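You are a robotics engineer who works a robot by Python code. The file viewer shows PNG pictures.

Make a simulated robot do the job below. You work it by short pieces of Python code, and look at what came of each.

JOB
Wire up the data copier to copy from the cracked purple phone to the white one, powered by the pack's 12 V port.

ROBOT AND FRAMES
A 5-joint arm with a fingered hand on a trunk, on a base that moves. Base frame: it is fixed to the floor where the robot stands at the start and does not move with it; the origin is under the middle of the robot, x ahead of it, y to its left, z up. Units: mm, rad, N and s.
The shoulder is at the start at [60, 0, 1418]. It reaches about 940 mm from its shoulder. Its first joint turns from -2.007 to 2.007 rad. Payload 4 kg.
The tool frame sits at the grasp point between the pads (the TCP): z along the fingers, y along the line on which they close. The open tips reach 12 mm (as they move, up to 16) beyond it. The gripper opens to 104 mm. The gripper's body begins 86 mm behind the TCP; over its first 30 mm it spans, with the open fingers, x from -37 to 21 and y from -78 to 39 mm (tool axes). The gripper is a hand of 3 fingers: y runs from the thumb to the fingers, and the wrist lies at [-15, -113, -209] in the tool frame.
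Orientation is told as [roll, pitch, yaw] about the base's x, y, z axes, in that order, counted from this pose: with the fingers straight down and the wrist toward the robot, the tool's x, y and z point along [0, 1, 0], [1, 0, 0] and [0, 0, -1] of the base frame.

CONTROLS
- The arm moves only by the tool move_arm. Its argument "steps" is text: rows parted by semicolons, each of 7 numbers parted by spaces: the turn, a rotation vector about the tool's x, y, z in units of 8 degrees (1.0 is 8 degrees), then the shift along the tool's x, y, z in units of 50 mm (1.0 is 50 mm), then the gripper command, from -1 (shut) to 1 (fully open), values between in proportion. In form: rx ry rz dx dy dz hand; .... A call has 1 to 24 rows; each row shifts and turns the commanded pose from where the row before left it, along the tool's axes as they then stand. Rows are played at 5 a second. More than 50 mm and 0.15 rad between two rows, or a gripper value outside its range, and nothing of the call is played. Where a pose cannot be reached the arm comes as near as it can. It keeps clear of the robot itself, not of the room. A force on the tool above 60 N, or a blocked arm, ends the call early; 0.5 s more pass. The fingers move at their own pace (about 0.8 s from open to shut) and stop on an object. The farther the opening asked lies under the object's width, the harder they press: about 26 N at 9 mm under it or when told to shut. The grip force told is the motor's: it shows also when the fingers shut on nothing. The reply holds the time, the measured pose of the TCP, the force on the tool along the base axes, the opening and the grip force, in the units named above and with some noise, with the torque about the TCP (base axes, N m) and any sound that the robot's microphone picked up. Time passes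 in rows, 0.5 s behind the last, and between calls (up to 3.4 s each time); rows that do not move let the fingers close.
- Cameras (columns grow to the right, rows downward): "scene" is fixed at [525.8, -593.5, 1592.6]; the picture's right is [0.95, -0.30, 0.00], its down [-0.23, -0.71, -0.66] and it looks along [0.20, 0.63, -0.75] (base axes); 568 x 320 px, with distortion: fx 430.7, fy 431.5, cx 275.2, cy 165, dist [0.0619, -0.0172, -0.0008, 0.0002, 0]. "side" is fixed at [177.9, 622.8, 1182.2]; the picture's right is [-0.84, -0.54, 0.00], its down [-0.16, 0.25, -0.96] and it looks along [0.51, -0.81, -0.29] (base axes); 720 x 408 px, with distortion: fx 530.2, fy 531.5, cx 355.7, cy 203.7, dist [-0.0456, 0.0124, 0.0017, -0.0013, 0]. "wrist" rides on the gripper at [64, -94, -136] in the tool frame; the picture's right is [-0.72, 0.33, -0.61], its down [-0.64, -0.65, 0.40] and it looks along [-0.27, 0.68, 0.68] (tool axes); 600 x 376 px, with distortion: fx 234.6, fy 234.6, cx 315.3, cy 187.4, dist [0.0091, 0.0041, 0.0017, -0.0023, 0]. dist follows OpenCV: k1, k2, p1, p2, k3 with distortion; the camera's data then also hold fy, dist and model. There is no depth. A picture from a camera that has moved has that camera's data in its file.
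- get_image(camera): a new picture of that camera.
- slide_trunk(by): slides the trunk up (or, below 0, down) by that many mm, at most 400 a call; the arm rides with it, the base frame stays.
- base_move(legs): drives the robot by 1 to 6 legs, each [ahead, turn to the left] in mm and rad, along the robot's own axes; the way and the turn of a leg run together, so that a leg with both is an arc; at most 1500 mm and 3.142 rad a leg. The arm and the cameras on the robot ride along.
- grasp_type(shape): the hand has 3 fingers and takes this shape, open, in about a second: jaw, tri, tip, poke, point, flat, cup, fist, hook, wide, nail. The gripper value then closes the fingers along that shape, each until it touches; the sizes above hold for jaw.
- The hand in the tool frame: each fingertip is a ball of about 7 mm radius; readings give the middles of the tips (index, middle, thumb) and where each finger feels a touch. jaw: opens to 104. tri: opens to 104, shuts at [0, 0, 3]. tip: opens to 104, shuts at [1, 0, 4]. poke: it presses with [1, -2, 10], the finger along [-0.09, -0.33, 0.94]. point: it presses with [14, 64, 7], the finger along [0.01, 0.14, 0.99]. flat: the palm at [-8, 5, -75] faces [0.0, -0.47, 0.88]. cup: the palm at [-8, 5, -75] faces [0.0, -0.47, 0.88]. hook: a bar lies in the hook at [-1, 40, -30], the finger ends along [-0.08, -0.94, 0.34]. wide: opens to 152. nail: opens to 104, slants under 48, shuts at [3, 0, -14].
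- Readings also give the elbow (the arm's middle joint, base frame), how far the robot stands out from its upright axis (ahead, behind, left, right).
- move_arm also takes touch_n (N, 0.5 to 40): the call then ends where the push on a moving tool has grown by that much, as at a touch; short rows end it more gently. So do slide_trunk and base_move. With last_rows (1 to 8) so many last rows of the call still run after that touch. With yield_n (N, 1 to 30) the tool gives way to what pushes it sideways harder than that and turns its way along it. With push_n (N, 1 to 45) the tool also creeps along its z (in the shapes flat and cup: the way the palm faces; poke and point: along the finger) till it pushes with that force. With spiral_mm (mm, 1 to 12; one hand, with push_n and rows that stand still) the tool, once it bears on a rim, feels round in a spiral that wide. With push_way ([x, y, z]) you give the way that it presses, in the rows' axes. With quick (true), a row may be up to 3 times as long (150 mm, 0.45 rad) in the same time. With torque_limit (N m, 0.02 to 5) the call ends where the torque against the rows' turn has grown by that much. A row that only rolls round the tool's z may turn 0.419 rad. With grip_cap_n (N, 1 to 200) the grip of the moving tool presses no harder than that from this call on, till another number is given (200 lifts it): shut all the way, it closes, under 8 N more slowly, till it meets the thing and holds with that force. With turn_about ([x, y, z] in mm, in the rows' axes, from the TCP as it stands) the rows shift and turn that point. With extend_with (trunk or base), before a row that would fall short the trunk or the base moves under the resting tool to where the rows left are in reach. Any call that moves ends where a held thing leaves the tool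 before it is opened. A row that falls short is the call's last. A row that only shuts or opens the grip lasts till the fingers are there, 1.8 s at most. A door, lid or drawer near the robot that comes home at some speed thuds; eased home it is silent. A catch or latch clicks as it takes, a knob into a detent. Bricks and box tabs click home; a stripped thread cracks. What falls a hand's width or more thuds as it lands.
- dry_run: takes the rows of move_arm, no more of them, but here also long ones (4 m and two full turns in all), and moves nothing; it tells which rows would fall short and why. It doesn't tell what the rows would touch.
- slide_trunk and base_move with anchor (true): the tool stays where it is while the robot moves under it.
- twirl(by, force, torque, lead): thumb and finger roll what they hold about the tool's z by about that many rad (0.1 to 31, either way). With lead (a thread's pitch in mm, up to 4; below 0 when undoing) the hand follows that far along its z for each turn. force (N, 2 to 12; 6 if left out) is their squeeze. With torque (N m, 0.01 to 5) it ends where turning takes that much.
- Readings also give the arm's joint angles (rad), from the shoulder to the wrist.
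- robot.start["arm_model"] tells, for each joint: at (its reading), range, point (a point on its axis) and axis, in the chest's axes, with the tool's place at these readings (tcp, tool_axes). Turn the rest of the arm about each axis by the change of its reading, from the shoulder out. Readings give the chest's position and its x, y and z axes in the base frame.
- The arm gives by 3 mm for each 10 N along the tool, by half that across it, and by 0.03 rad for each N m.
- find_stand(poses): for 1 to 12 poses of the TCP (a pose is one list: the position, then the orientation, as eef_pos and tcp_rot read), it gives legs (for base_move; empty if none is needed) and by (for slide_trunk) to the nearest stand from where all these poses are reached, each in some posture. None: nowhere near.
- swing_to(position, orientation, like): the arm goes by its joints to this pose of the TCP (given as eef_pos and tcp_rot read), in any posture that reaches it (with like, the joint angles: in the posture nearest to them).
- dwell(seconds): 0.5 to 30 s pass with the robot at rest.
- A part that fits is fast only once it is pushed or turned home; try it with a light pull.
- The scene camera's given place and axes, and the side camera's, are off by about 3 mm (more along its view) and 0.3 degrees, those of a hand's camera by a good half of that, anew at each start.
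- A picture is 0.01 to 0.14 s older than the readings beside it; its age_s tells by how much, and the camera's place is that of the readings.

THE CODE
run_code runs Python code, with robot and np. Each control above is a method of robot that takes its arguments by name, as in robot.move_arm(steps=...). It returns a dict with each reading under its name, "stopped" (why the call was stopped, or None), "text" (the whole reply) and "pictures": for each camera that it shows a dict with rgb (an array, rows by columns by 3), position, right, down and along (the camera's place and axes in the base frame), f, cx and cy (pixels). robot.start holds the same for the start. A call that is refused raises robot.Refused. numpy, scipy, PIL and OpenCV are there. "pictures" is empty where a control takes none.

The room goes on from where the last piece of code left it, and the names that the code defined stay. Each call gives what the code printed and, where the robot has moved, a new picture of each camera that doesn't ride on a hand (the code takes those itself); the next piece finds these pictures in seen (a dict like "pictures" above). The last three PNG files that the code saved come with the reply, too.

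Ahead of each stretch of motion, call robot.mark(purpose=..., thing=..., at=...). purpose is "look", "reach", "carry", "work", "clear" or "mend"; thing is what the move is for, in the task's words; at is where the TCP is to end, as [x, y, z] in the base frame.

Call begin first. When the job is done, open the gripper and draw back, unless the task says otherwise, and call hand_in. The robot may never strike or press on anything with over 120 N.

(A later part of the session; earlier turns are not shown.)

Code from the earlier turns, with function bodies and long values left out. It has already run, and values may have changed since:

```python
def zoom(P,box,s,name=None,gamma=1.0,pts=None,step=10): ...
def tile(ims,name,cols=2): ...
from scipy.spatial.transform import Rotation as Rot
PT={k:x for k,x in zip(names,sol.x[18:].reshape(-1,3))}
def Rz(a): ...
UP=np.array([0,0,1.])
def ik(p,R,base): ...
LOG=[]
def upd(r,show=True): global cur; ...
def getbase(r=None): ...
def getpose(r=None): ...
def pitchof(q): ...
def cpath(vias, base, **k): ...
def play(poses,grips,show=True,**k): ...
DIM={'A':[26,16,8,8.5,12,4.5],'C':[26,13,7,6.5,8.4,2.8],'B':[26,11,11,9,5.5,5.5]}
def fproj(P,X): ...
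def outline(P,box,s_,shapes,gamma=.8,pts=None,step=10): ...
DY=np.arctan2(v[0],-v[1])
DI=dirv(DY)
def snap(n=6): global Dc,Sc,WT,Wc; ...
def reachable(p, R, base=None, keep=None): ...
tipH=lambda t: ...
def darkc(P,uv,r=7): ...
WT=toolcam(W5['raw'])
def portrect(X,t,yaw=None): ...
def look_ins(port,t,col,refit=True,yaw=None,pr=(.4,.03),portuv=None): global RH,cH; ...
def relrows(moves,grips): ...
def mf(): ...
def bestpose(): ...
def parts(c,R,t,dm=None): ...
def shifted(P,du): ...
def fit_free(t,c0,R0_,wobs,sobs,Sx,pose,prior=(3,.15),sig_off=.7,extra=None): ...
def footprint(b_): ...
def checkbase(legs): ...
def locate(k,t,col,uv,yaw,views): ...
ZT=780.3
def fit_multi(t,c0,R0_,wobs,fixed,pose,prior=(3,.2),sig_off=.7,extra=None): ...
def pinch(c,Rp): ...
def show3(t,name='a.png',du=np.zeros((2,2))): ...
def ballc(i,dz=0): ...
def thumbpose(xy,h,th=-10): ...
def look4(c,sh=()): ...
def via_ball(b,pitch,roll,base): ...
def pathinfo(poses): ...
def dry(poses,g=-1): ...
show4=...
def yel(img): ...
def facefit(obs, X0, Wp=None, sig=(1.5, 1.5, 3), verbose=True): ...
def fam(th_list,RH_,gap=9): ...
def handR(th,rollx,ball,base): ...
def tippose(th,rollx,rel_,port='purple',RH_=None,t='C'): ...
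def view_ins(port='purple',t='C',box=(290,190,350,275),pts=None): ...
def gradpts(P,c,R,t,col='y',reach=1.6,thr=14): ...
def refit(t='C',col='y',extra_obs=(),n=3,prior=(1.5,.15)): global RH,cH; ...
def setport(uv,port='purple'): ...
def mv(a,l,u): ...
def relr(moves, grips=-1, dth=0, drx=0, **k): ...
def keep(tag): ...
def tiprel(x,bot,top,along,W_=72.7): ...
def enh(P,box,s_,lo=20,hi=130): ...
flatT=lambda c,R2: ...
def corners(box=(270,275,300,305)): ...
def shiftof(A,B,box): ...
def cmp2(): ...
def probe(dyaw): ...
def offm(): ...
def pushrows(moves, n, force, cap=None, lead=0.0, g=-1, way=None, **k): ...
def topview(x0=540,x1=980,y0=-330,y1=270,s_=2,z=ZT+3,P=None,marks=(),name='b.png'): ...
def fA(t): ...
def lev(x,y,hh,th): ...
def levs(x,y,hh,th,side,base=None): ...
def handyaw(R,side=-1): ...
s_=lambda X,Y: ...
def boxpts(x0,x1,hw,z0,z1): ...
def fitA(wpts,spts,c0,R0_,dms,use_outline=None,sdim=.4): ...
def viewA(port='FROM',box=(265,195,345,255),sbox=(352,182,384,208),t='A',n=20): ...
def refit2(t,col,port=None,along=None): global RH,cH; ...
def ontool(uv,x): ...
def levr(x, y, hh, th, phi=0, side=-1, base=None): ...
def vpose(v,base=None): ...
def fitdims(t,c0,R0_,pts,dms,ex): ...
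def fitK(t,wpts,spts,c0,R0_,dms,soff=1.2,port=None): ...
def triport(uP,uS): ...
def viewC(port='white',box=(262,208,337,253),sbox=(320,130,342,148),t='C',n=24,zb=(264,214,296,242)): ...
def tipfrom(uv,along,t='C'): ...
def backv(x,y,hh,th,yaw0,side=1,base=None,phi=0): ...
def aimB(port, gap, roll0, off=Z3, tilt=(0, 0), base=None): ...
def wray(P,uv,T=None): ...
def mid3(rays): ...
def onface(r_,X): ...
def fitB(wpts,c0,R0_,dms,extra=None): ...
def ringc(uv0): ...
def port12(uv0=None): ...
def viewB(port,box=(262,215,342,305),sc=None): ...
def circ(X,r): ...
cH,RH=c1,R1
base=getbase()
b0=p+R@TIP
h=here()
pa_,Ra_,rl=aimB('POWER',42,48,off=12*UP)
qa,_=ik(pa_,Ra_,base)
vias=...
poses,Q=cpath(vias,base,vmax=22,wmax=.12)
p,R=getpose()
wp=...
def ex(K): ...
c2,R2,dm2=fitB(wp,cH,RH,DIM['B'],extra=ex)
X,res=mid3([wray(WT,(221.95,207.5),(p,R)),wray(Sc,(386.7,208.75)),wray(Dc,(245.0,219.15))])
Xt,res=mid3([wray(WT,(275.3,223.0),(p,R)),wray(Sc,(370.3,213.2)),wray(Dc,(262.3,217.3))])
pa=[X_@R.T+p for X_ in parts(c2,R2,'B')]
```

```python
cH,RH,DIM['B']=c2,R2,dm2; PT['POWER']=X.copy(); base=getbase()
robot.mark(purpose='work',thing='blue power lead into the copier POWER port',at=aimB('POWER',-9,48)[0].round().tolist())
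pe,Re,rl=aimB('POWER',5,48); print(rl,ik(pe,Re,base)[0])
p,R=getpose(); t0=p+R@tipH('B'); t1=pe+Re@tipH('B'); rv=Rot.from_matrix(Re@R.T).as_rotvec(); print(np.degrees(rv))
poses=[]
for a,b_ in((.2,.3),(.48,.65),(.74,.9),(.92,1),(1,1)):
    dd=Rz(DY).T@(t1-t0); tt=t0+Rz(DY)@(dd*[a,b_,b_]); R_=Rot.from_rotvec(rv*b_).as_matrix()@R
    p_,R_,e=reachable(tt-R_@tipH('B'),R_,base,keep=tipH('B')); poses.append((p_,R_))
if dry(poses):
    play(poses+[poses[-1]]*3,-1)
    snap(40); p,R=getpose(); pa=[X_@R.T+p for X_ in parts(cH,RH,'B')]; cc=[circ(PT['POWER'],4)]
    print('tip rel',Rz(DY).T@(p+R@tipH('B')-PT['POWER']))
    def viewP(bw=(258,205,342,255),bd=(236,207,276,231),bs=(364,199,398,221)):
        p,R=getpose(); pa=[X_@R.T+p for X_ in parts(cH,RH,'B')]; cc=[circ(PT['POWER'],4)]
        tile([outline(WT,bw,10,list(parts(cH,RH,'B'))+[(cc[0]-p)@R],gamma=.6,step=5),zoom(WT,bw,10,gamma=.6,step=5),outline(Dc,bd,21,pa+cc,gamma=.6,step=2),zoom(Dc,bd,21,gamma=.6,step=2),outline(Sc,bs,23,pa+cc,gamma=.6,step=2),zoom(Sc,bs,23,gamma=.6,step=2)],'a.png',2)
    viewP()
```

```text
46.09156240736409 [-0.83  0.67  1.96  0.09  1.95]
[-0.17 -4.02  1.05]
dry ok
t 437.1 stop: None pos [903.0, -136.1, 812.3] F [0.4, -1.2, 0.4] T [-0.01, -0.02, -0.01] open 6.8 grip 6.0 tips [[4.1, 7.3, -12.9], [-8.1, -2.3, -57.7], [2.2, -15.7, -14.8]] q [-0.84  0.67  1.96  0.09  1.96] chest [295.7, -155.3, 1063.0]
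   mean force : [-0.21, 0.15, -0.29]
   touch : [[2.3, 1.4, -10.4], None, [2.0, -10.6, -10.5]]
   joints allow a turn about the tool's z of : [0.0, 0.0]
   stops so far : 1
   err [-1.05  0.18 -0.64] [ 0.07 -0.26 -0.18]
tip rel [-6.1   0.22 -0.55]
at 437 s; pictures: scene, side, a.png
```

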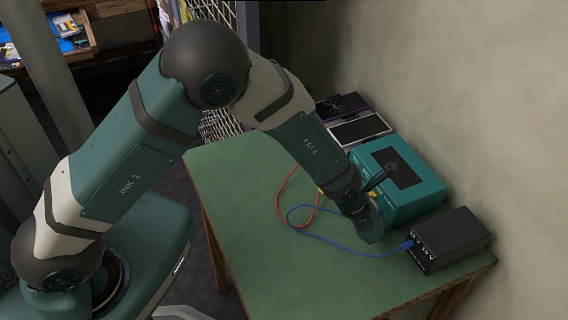

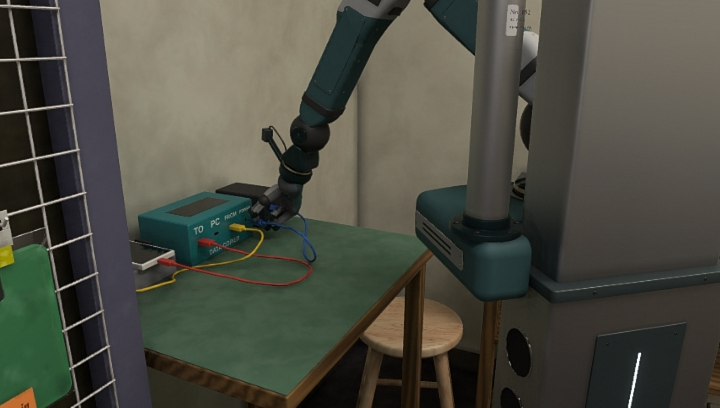

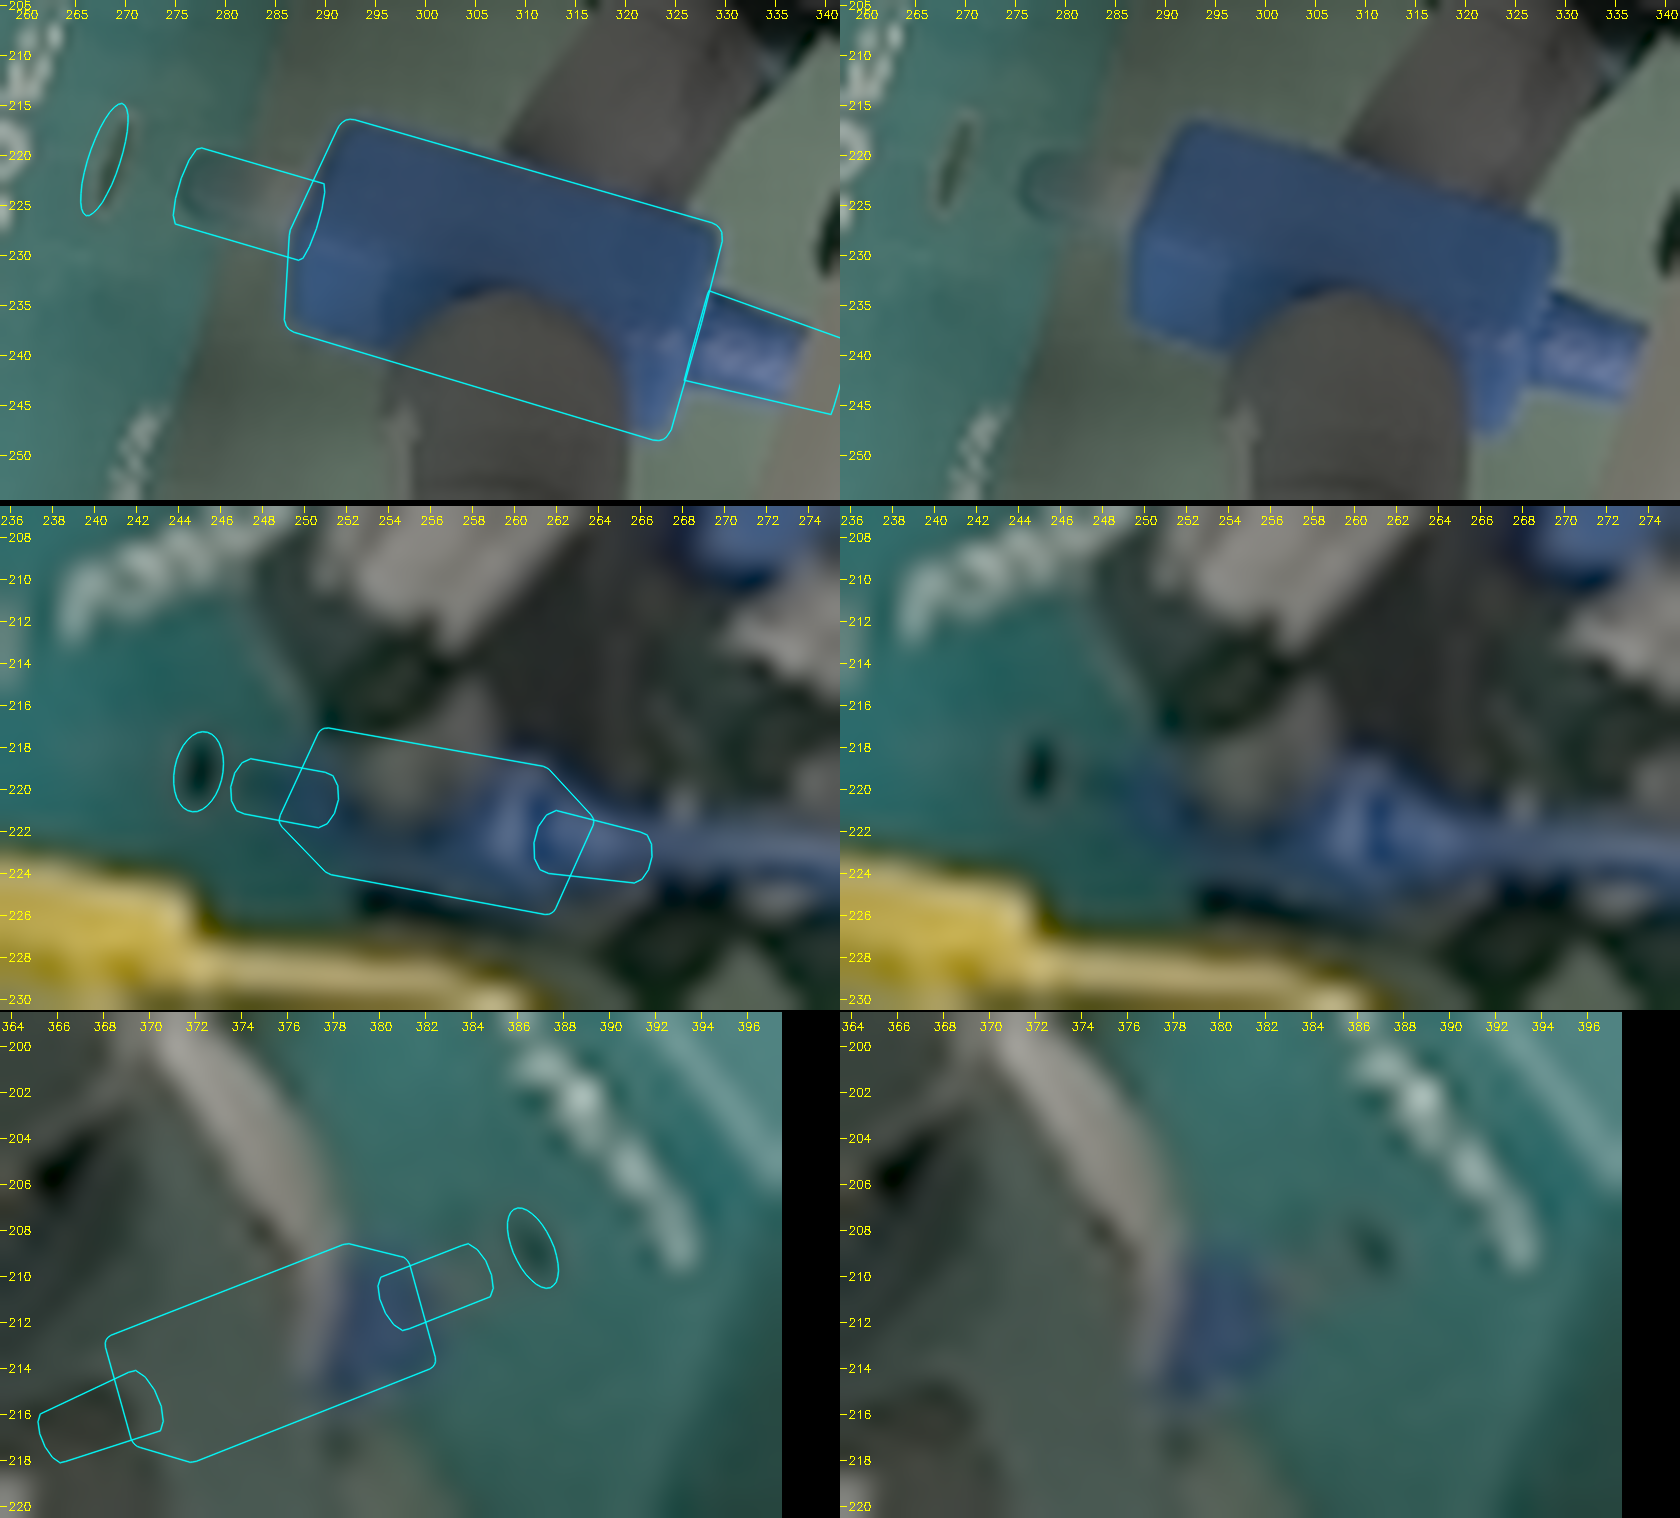

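```python
pushrows([[.8,-.1,.3],[1,-.05,.15]]+[[1,0,0]]*10,0,None,touch_n=2.0)
snap(30); p,R=getpose(); print('tip rel',Rz(DY).T@(p+R@tipH('B')-PT['POWER'])); viewP()
```

```text
off 0.0
t 439.5 stop: stopped in row 9: the force on the tool changed by as much as was asked; the commanded pose now lies on the row's line, as far along as the tool got pos [911.6, -134.8, 813.7] F [-1.6, 0.2, 0.5] T [-0.03, 0.0, -0.04] open 4.8 grip 6.6 tips [[4.1, 7.3, -12.9], [-8.1, -2.3, -57.7], [2.8, -15.7, -13.8]] q [-0.84  0.68  1.94  0.1   1.96] chest [295.5, -155.3, 1063.0]
   touch : [[2.0, 2.1, -10.3], None, [2.3, -10.5, -12.6]]
   joints allow a turn about the tool's z of : [0.0, 0.0]
   stops so far : 1
   stopped in row 9 : the force on the tool changed by as much as was asked; the commanded pose now lies on the row's line, as far along as the tool got
tip rel [2.58 0.52 0.86]
at 439 s; pictures: scene, side, a.png
```

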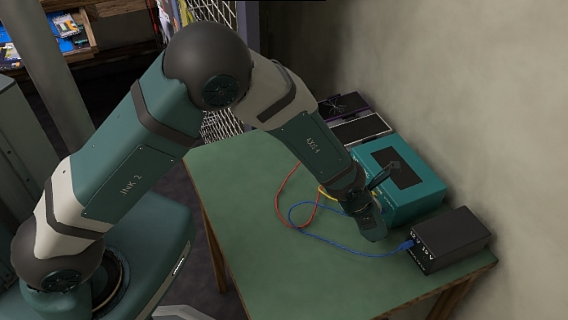

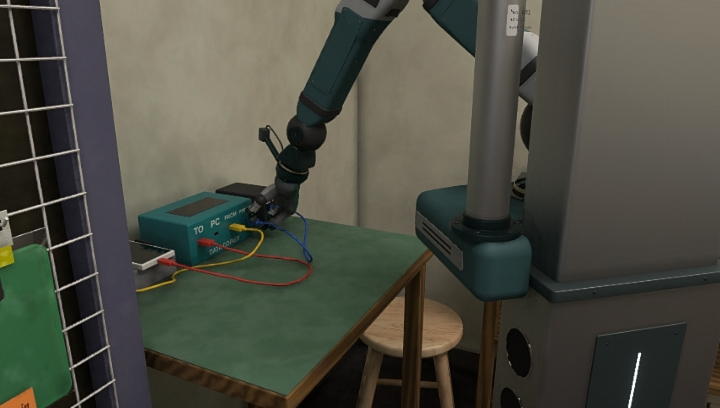

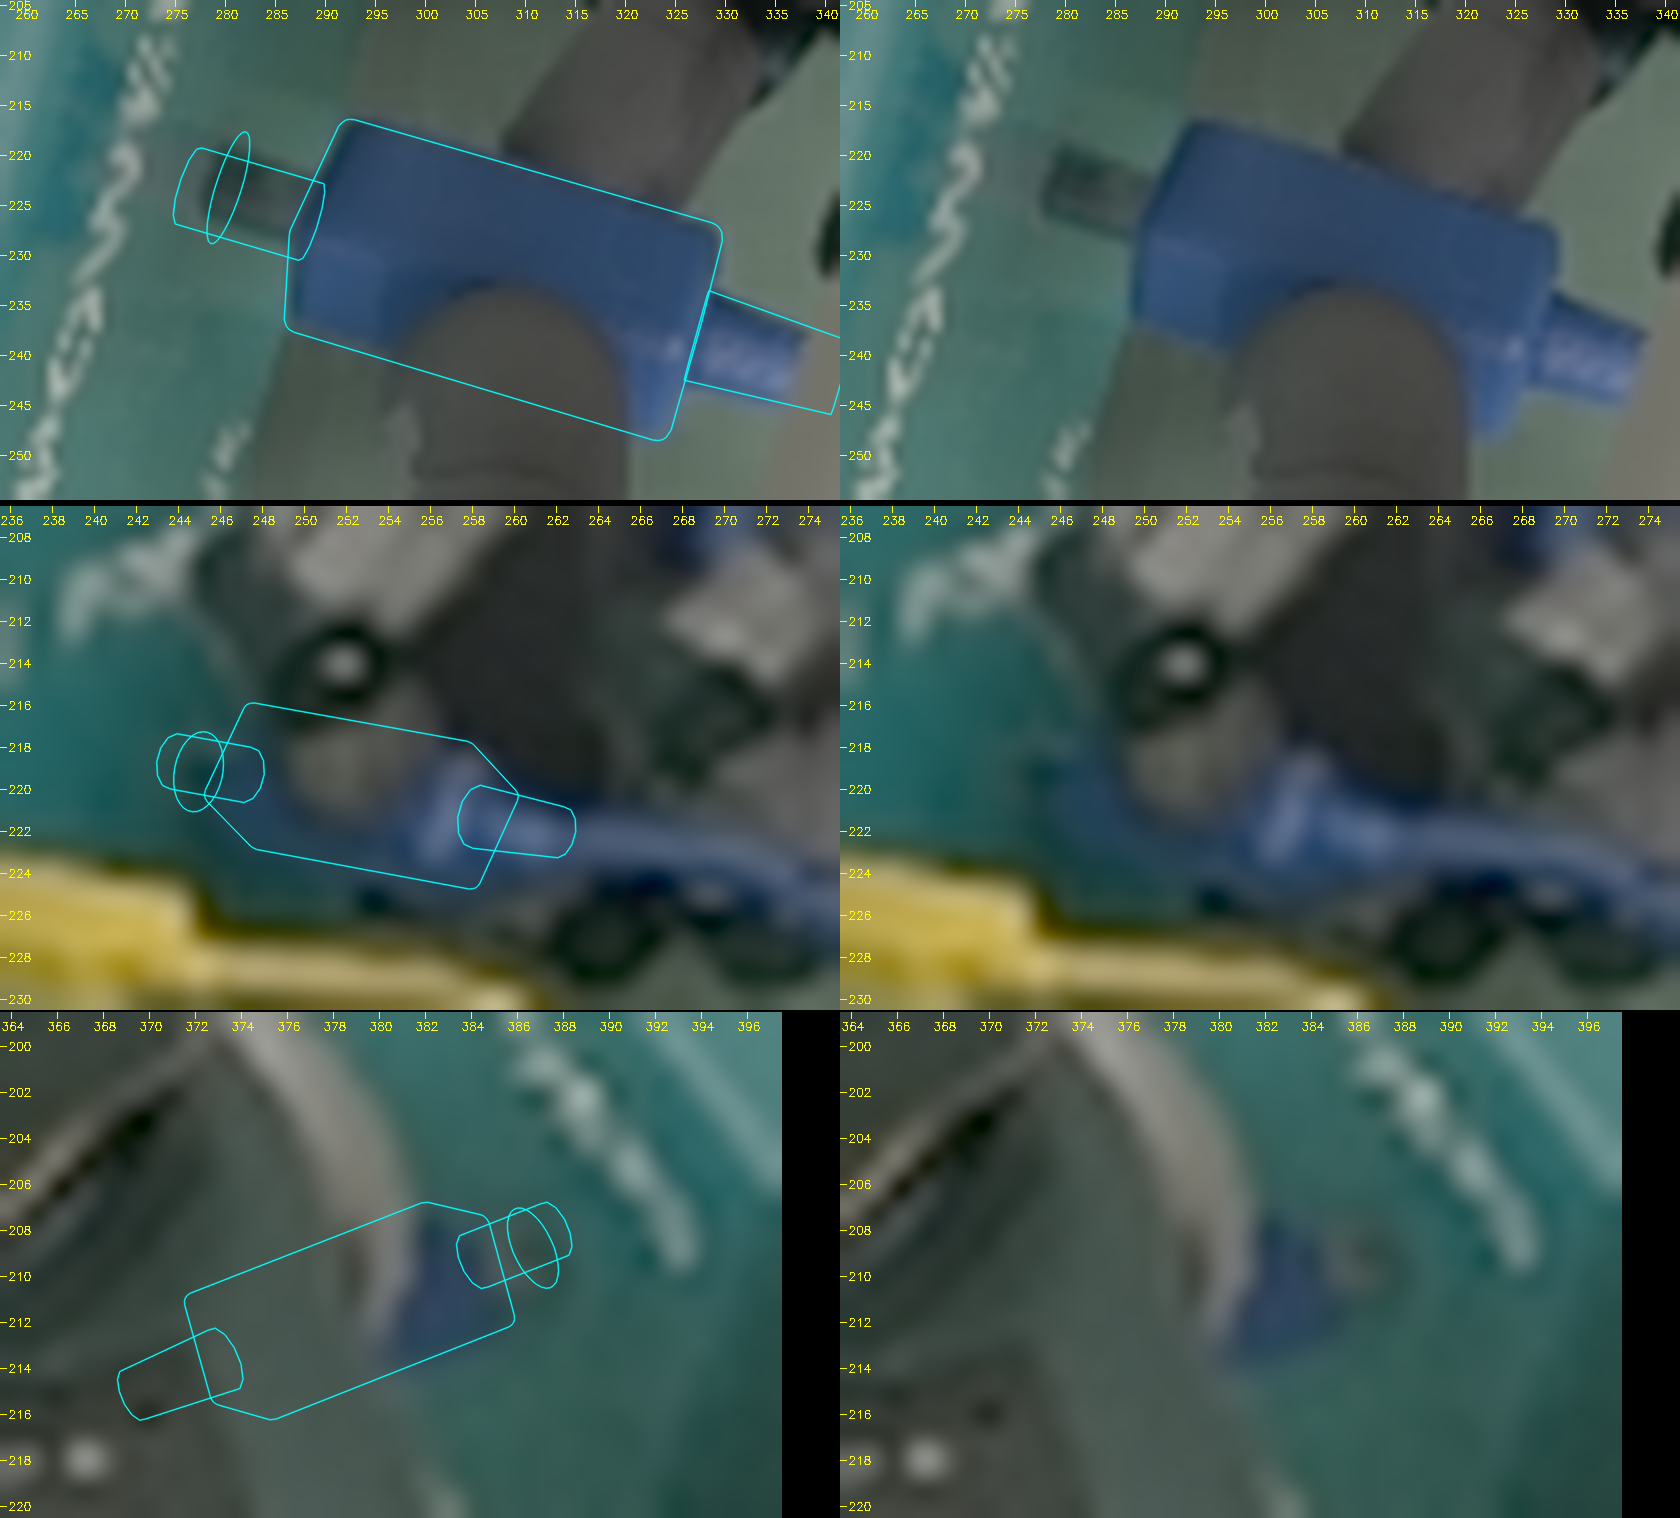

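```python
pushrows([[0,0,0]],6,5,cap=20)
snap(30); p,R=getpose(); print('tip rel',Rz(DY).T@(p+R@tipH('B')-PT['POWER']),mf()); viewP()
```

```text
off 0.0
t 441.0 stop: None pos [913.7, -134.4, 813.7] F [-2.8, 0.7, 1.2] T [0.02, -0.02, 0.03] open 3.3 grip 20.0 tips [[4.1, 7.3, -12.9], [-8.1, -2.3, -57.7], [3.0, -13.9, -14.6]] q [-0.84  0.68  1.93  0.1   1.96] chest [295.2, -155.3, 1063.0]
   mean force : [-2.75, -0.08, 0.06]
   touch : [[1.8, 2.9, -10.8], None, [1.8, -9.0, -12.5]]
   joints allow a turn about the tool's z of : [0.0, 0.0]
   stops so far : 1
tip rel [4.73 0.72 0.85] [-2.74  0.23  0.06]
at 441 s; pictures: scene, side, a.png
```

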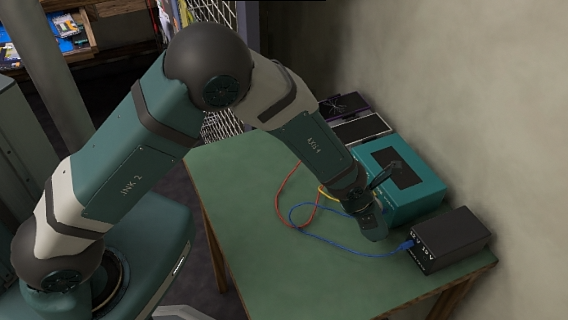

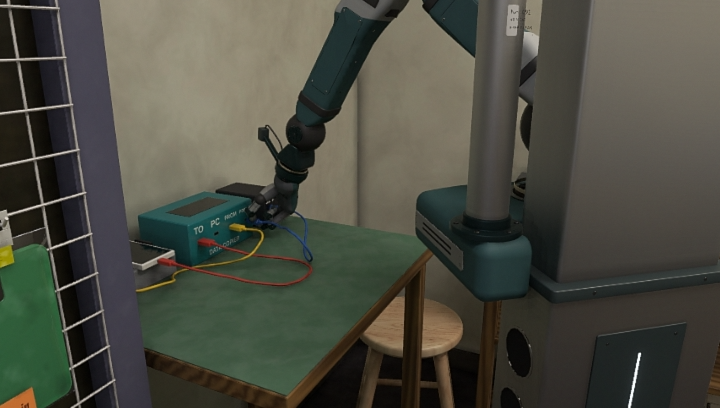

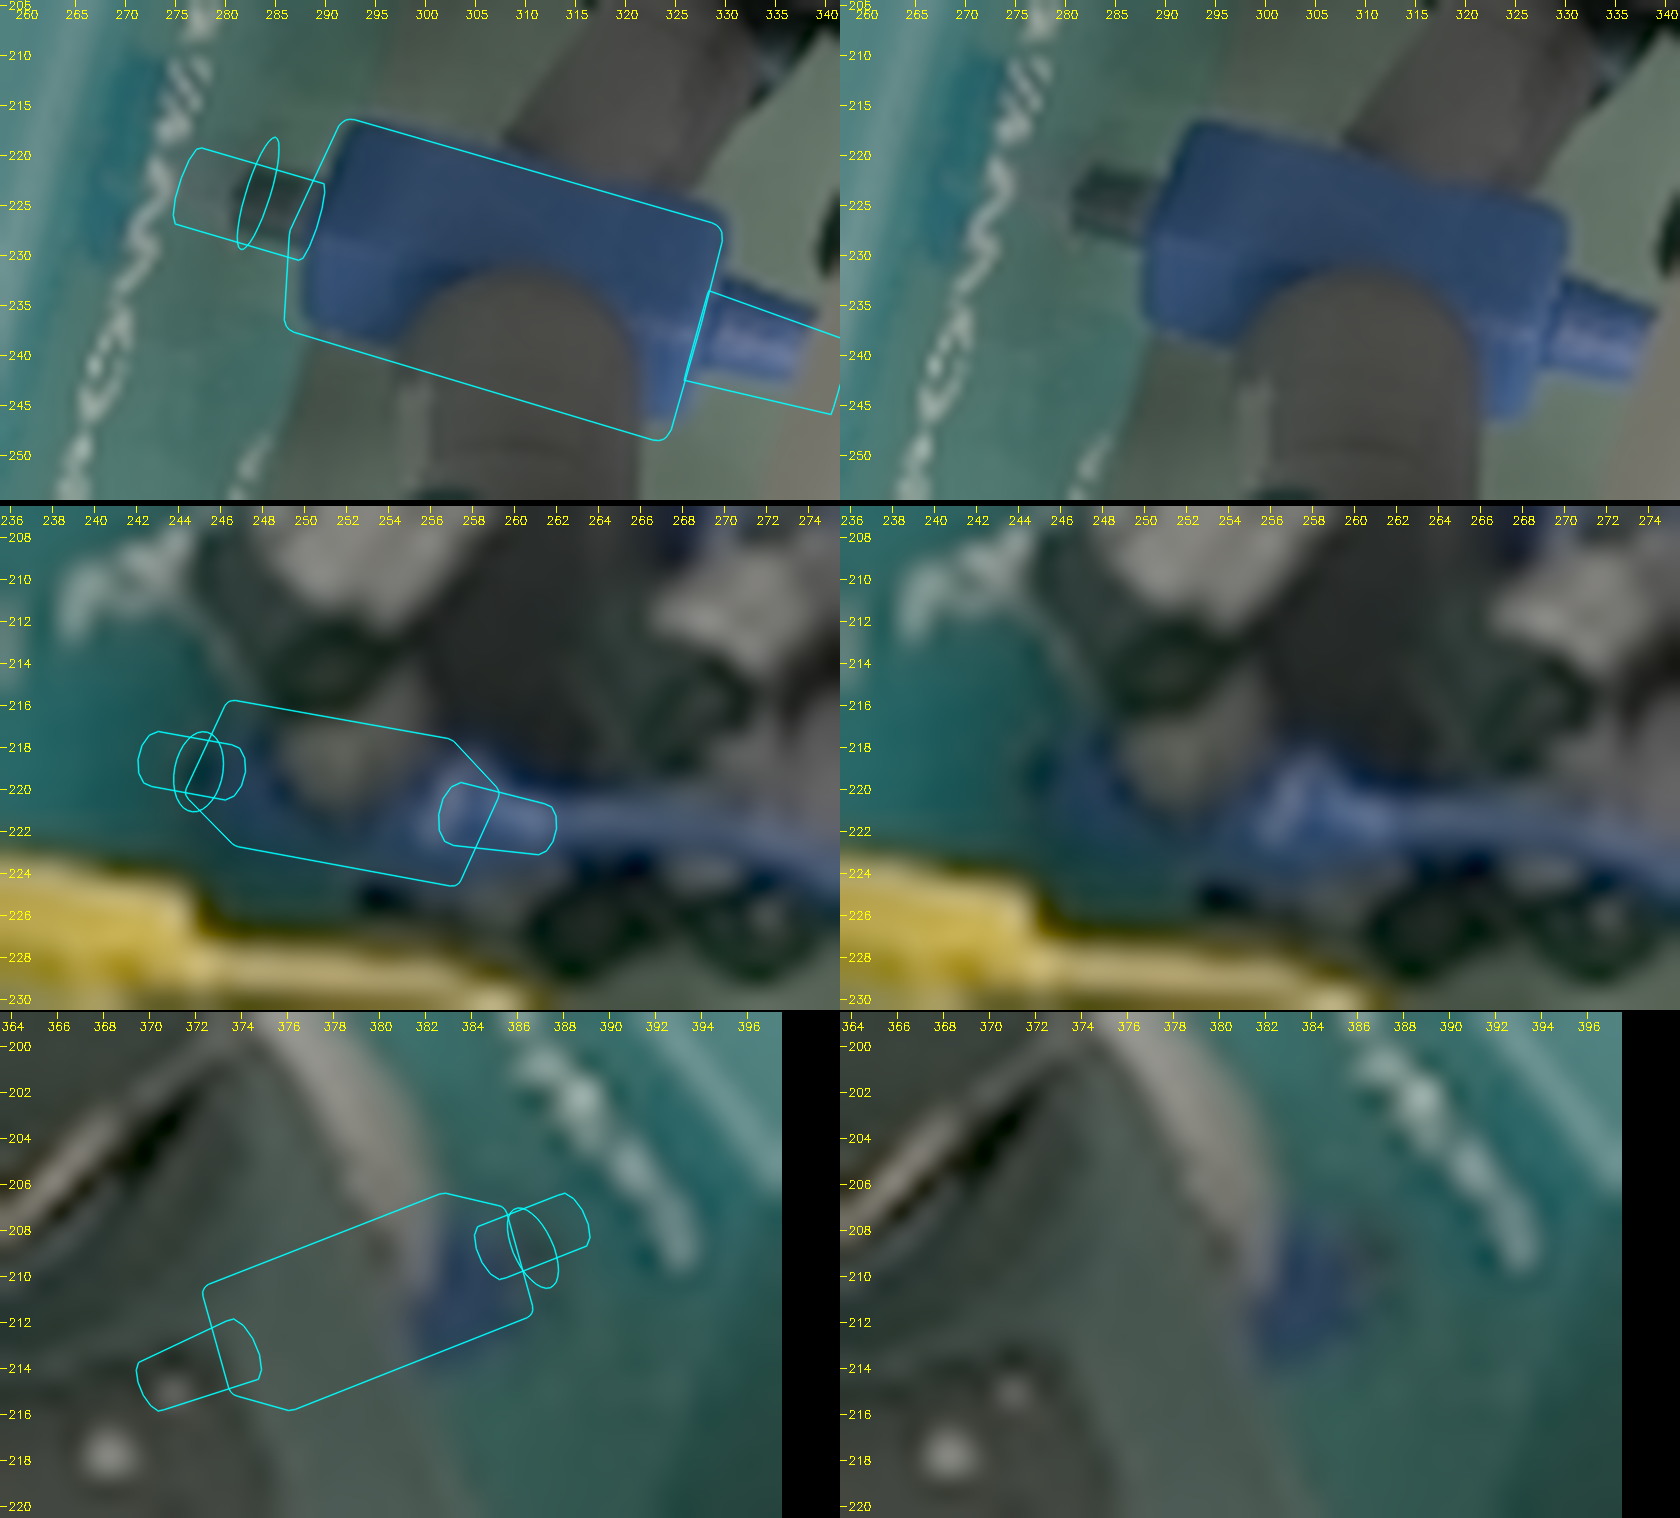

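```python
pushrows([[0,.2,-.4],[0,.2,-.3]],6,12,cap=26)
snap(30); p,R=getpose(); print('tip rel',Rz(DY).T@(p+R@tipH('B')-PT['POWER']),mf()); viewP()
```

```text
off 0.0
t 443.4 stop: None pos [917.4, -135.0, 813.7] F [-7.7, 1.1, 1.7] T [-0.01, -0.12, 0.0] open 4.0 grip 26.0 tips [[4.1, 7.3, -12.9], [-8.1, -2.3, -57.7], [3.0, -13.9, -14.6]] q [-0.84  0.69  1.91  0.11  1.96] chest [295.4, -156.3, 1062.4]
   mean force : [-9.84, 0.09, 1.17]
   touch : [[2.3, 3.6, -12.8], None, [3.0, -8.5, -11.8]]
   joints allow a turn about the tool's z of : [0.0, 0.0]
   stops so far : 1
tip rel [ 8.33 -0.29  0.86] [-9.77  1.19  1.17]
at 443 s; pictures: scene, side, a.png
```

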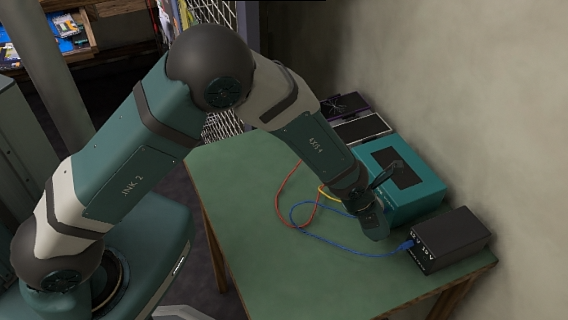

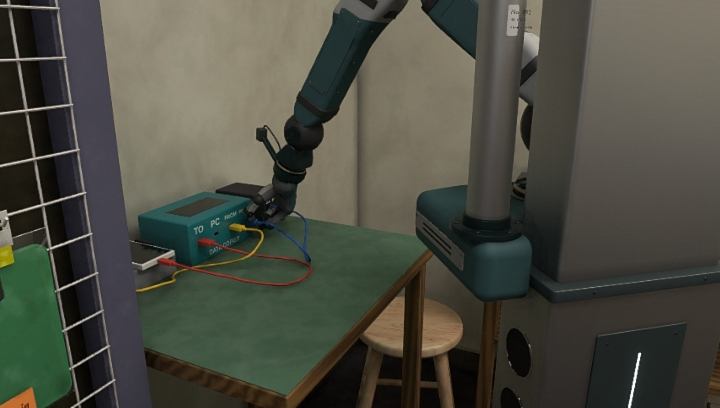

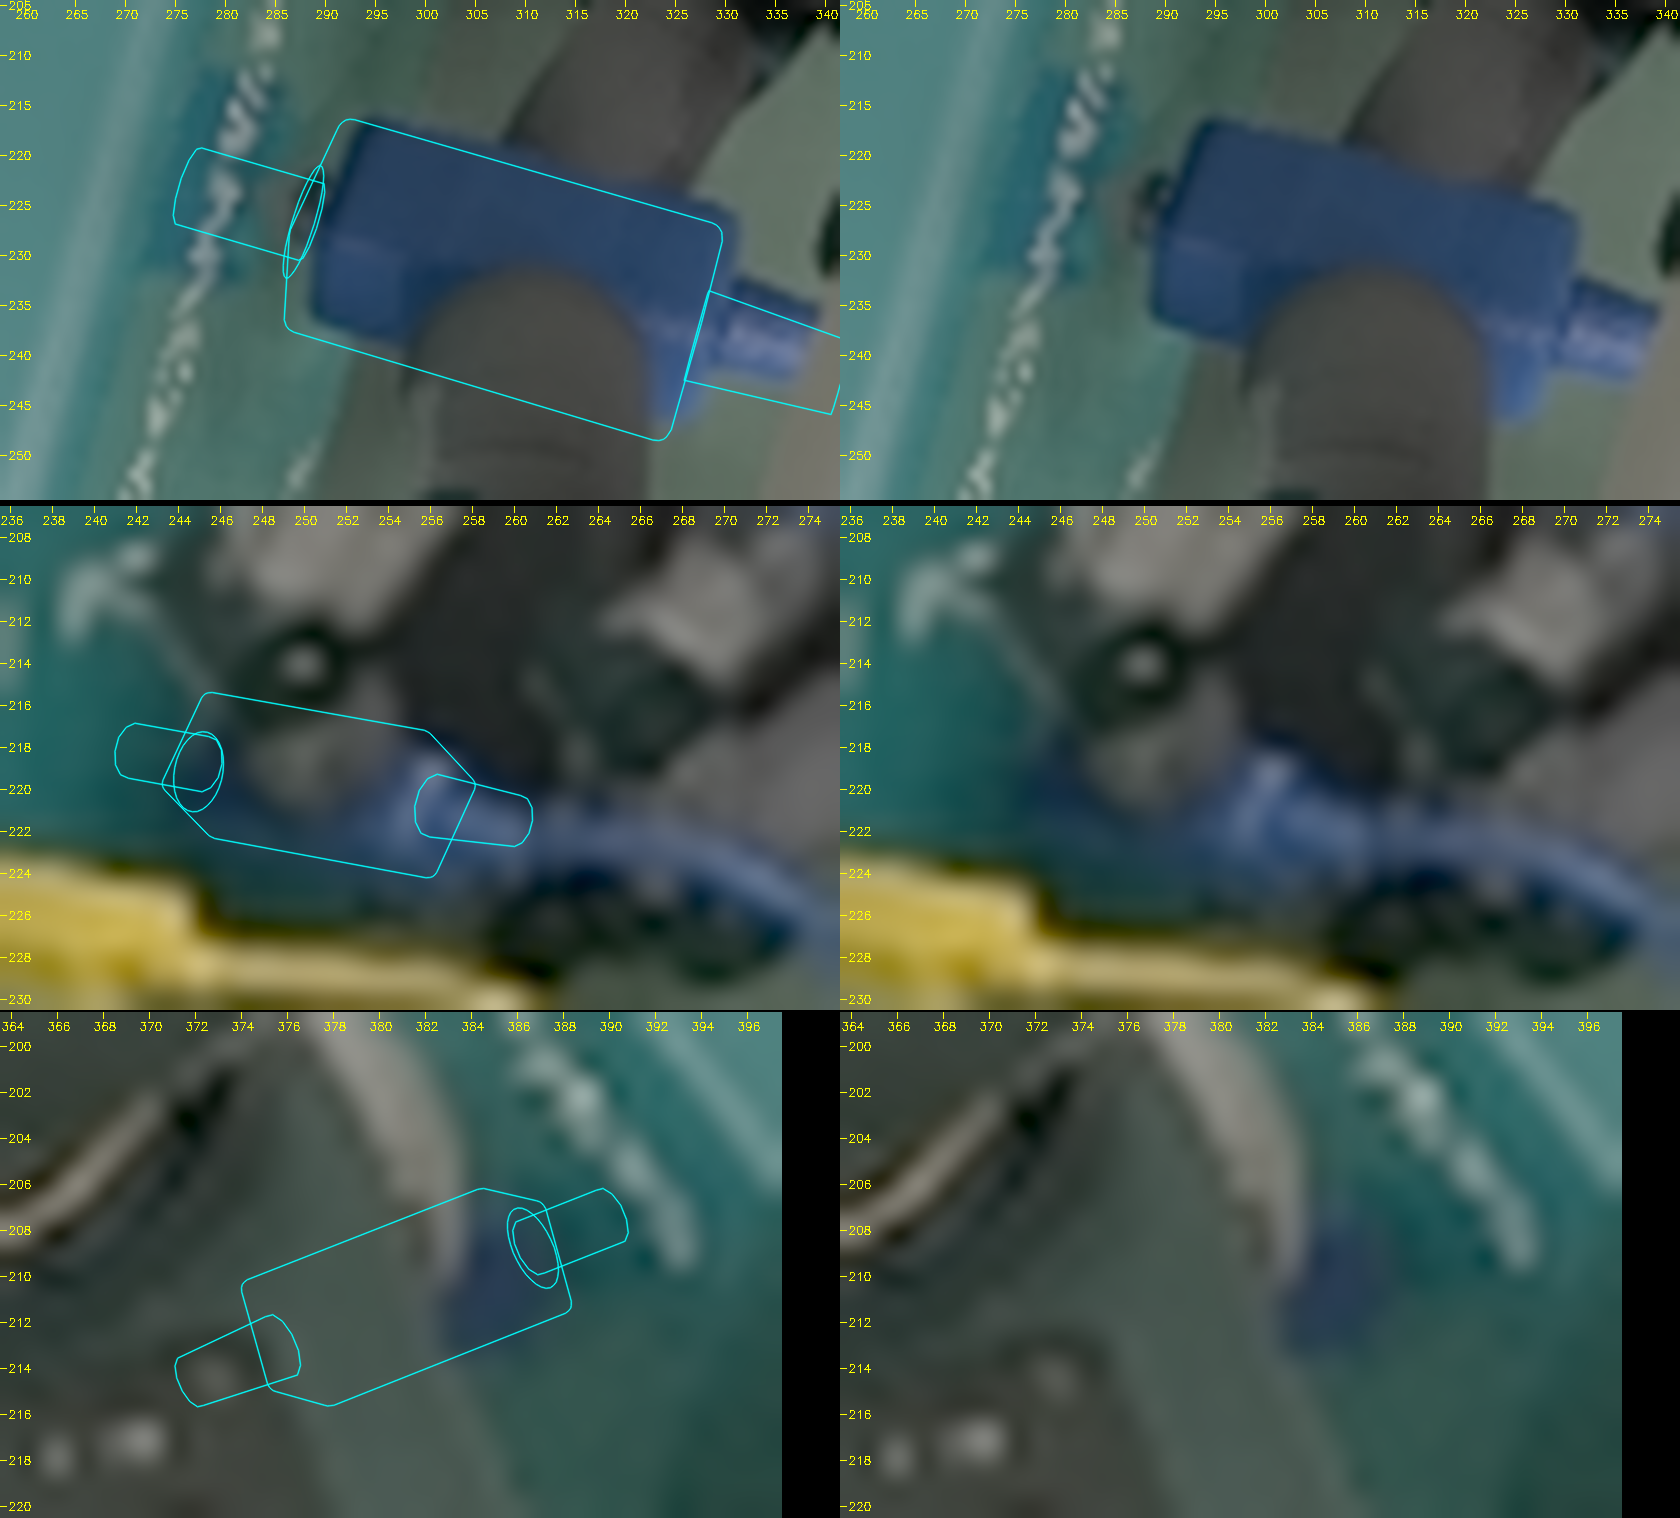

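```python
pushrows([[0,0,0]],5,16,cap=28)
snap(30); p,R=getpose(); print('tip rel',Rz(DY).T@(p+R@tipH('B')-PT['POWER']),mf()); viewP(); print(cur['text'][-600:])
```

```text
off 0.05
t 444.9 stop: None pos [919.5, -133.9, 813.2] F [-16.5, 3.2, 3.9] T [-0.02, -0.16, -0.03] open 4.2 grip 25.9 tips [[4.1, 7.3, -12.9], [-8.1, -2.3, -57.7], [1.8, -14.6, -15.2]] q [-0.84  0.7   1.9   0.12  1.96] chest [293.7, -156.0, 1063.3]
   mean force : [-13.07, 0.65, 2.28]
   touch : [[2.1, 3.3, -11.4], None, [2.8, -9.2, -10.7]]
   joints allow a turn about the tool's z of : [0.0, 0.0]
   heard : snap
   stops so far : 1
tip rel [10.54  0.54  0.35] [-12.92   2.1    2.28]
0.03]
opening: 4.2
grip_force: 25.9
shape: nail
fingertips: [[4.1, 7.3, -12.9], [-8.1, -2.3, -57.7], [1.8, -14.6, -15.2]]
touch: [[2.1, 3.3, -11.4], -, [2.8, -9.2, -10.7]]
joint angles: [-0.838, 0.696, 0.0, 1.897, 0.0, 0.122, 1.958]
elbow: [583.8, -184.9, 1298.5]
joints allow a turn about the tool's z of: [0.0, 0.0]
trunk travel left (down, up): [-576.0, 414.0]
robot x, y, heading: [295.2, -158.6, -0.777]
stands out: [475.0, 286.0, 470.0, 326.0]
chest position: [293.7, -156.0, 1063.3]
chest axes: [[0.7142, -0.7, 0.0013], [0.7, 0.7142, 0.001], [-0.0016, 0.0002, 1.0]]
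heard: snap
stops so far: 1
at 445 s; pictures: scene, side, a.png
```

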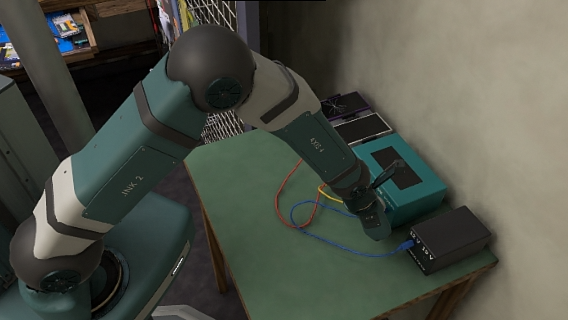

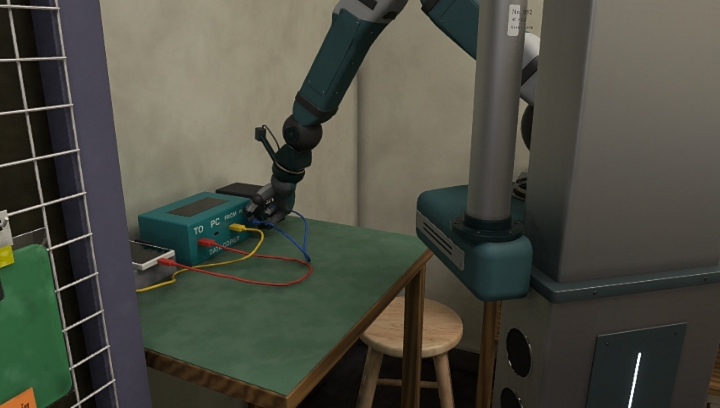

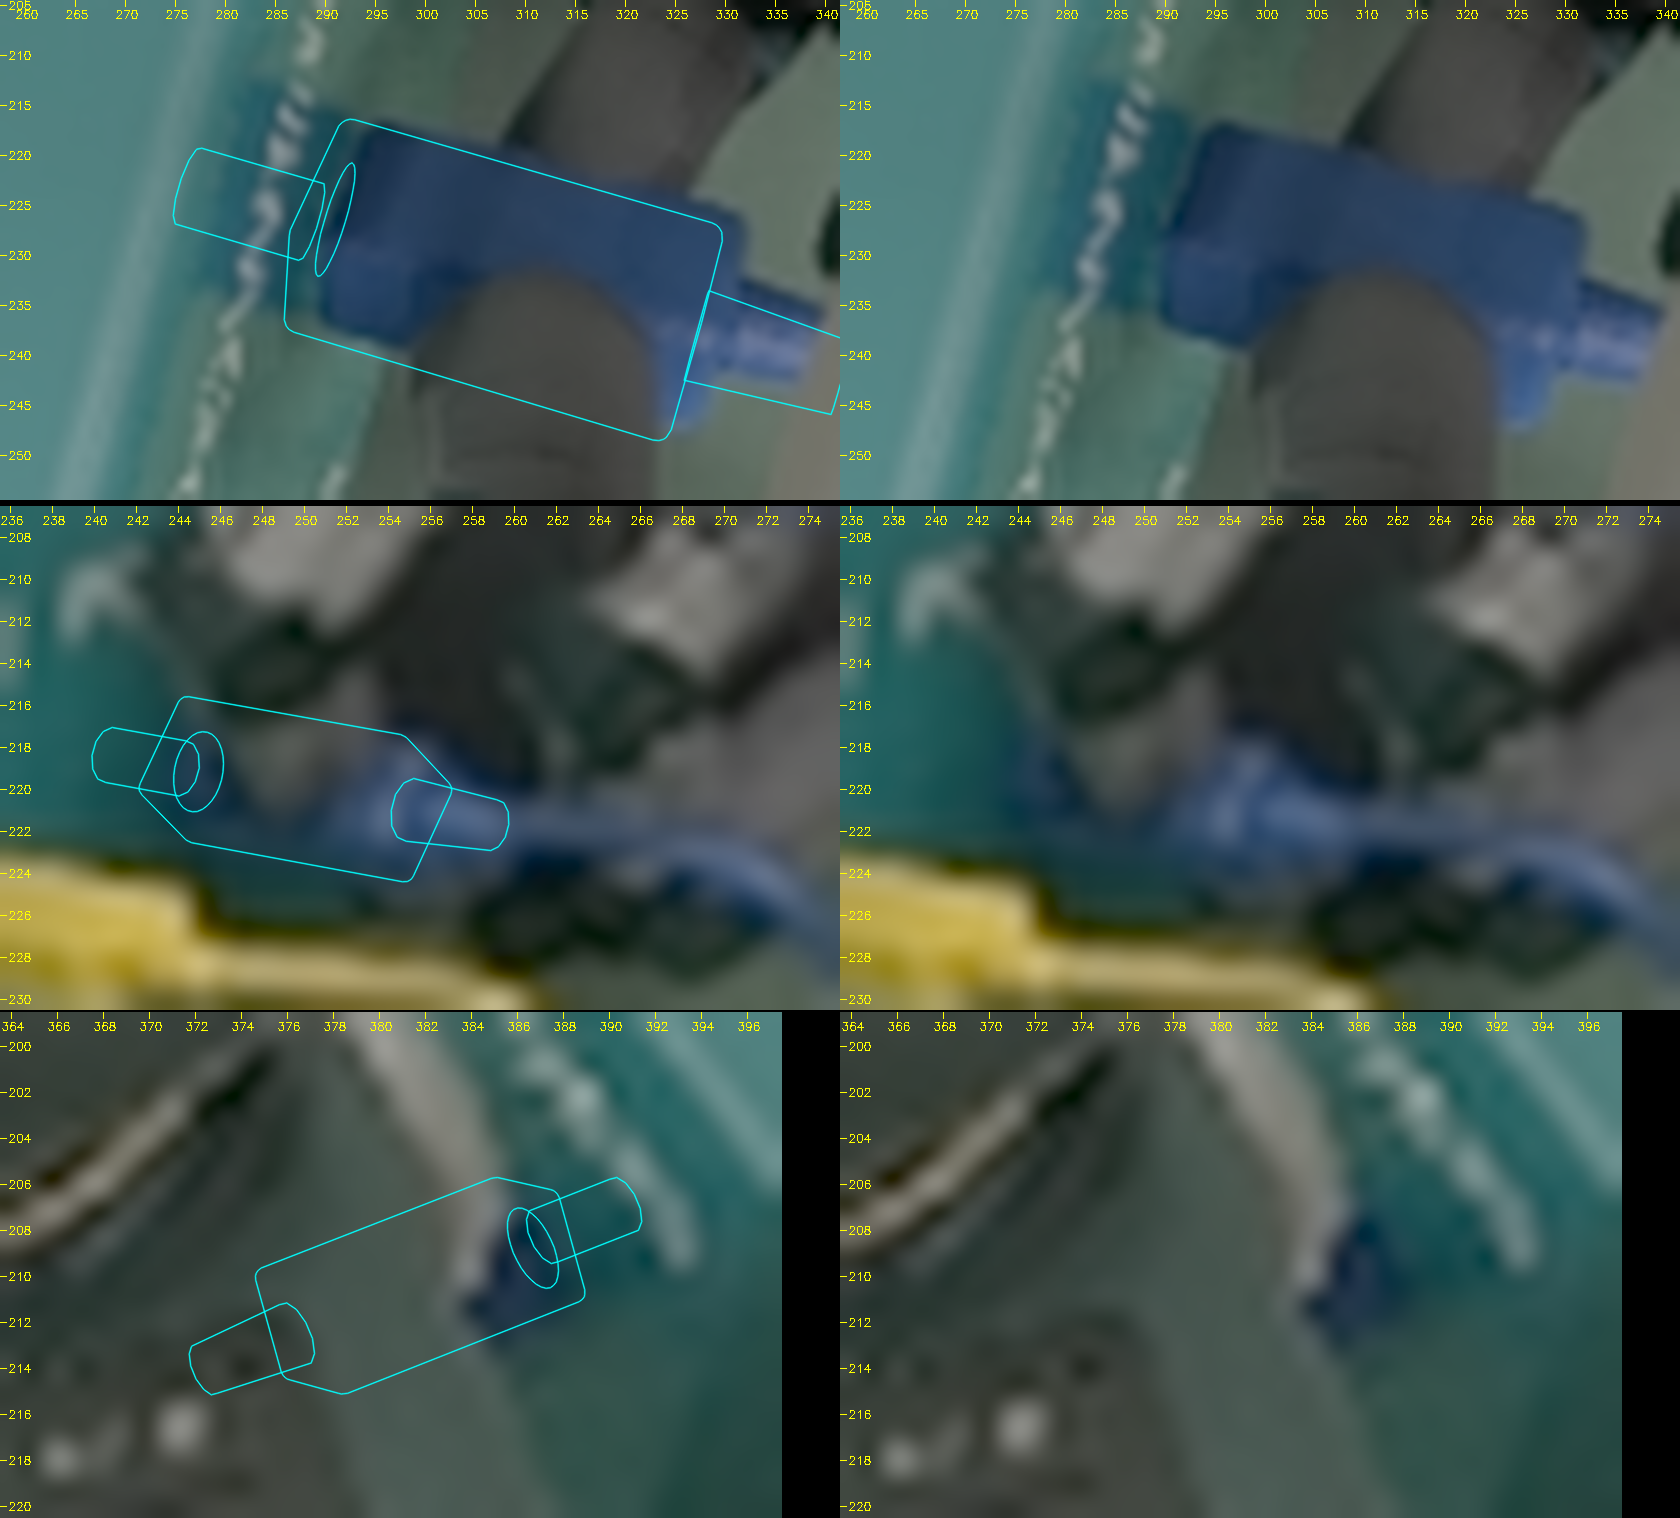

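```python
for r in LOG:
    if 413<r['time']<420: print(r['time'],r['eef_pos'],r['contact_force'],r.get('mean force'))
pushrows([[-2.5,0,0],[-2.5,0,0],[-2,0,0],[-1.3,0,0],[-.7,0,0]],3,None,cap=14)
snap(24); p,R=getpose(); print('tip rel',Rz(DY).T@(p+R@tipH('B')-PT['POWER']),mf()); viewP()
```

```text
414.1 [929.8, -232.0, 816.5] [-8.8, 1.4, -0.1] [-8.84, 0.34, -0.63]
415.6 [933.9, -232.2, 817.6] [-16.0, -1.0, 0.8] [-12.68, 1.11, 0.77]
417.4 [932.0, -234.0, 818.3] [-0.2, -0.2, 1.7] [-1.18, -0.86, 1.17]
419.1 [930.1, -234.4, 817.0] [2.4, 1.7, 0.7] [2.04, 0.98, -0.12]
off 0.0
t 446.6 stop: None pos [918.0, -135.2, 813.7] F [1.7, 2.1, 3.8] T [-0.02, 0.01, 0.02] open 3.2 grip 13.5 tips [[2.5, 7.3, -13.0], [-8.1, -2.3, -57.7], [2.5, -13.7, -15.1]] q [-0.84  0.69  1.91  0.11  1.96] chest [295.3, -155.5, 1062.4]
   mean force : [1.66, 1.98, 3.22]
   touch : [[2.2, 3.0, -12.2], None, [2.6, -8.0, -13.4]]
   joints allow a turn about the tool's z of : [0.0, 0.0]
   stops so far : 1
tip rel [ 8.89 -0.54  0.89] [1.87 1.78 3.22]
at 447 s; pictures: scene, side, a.png
```

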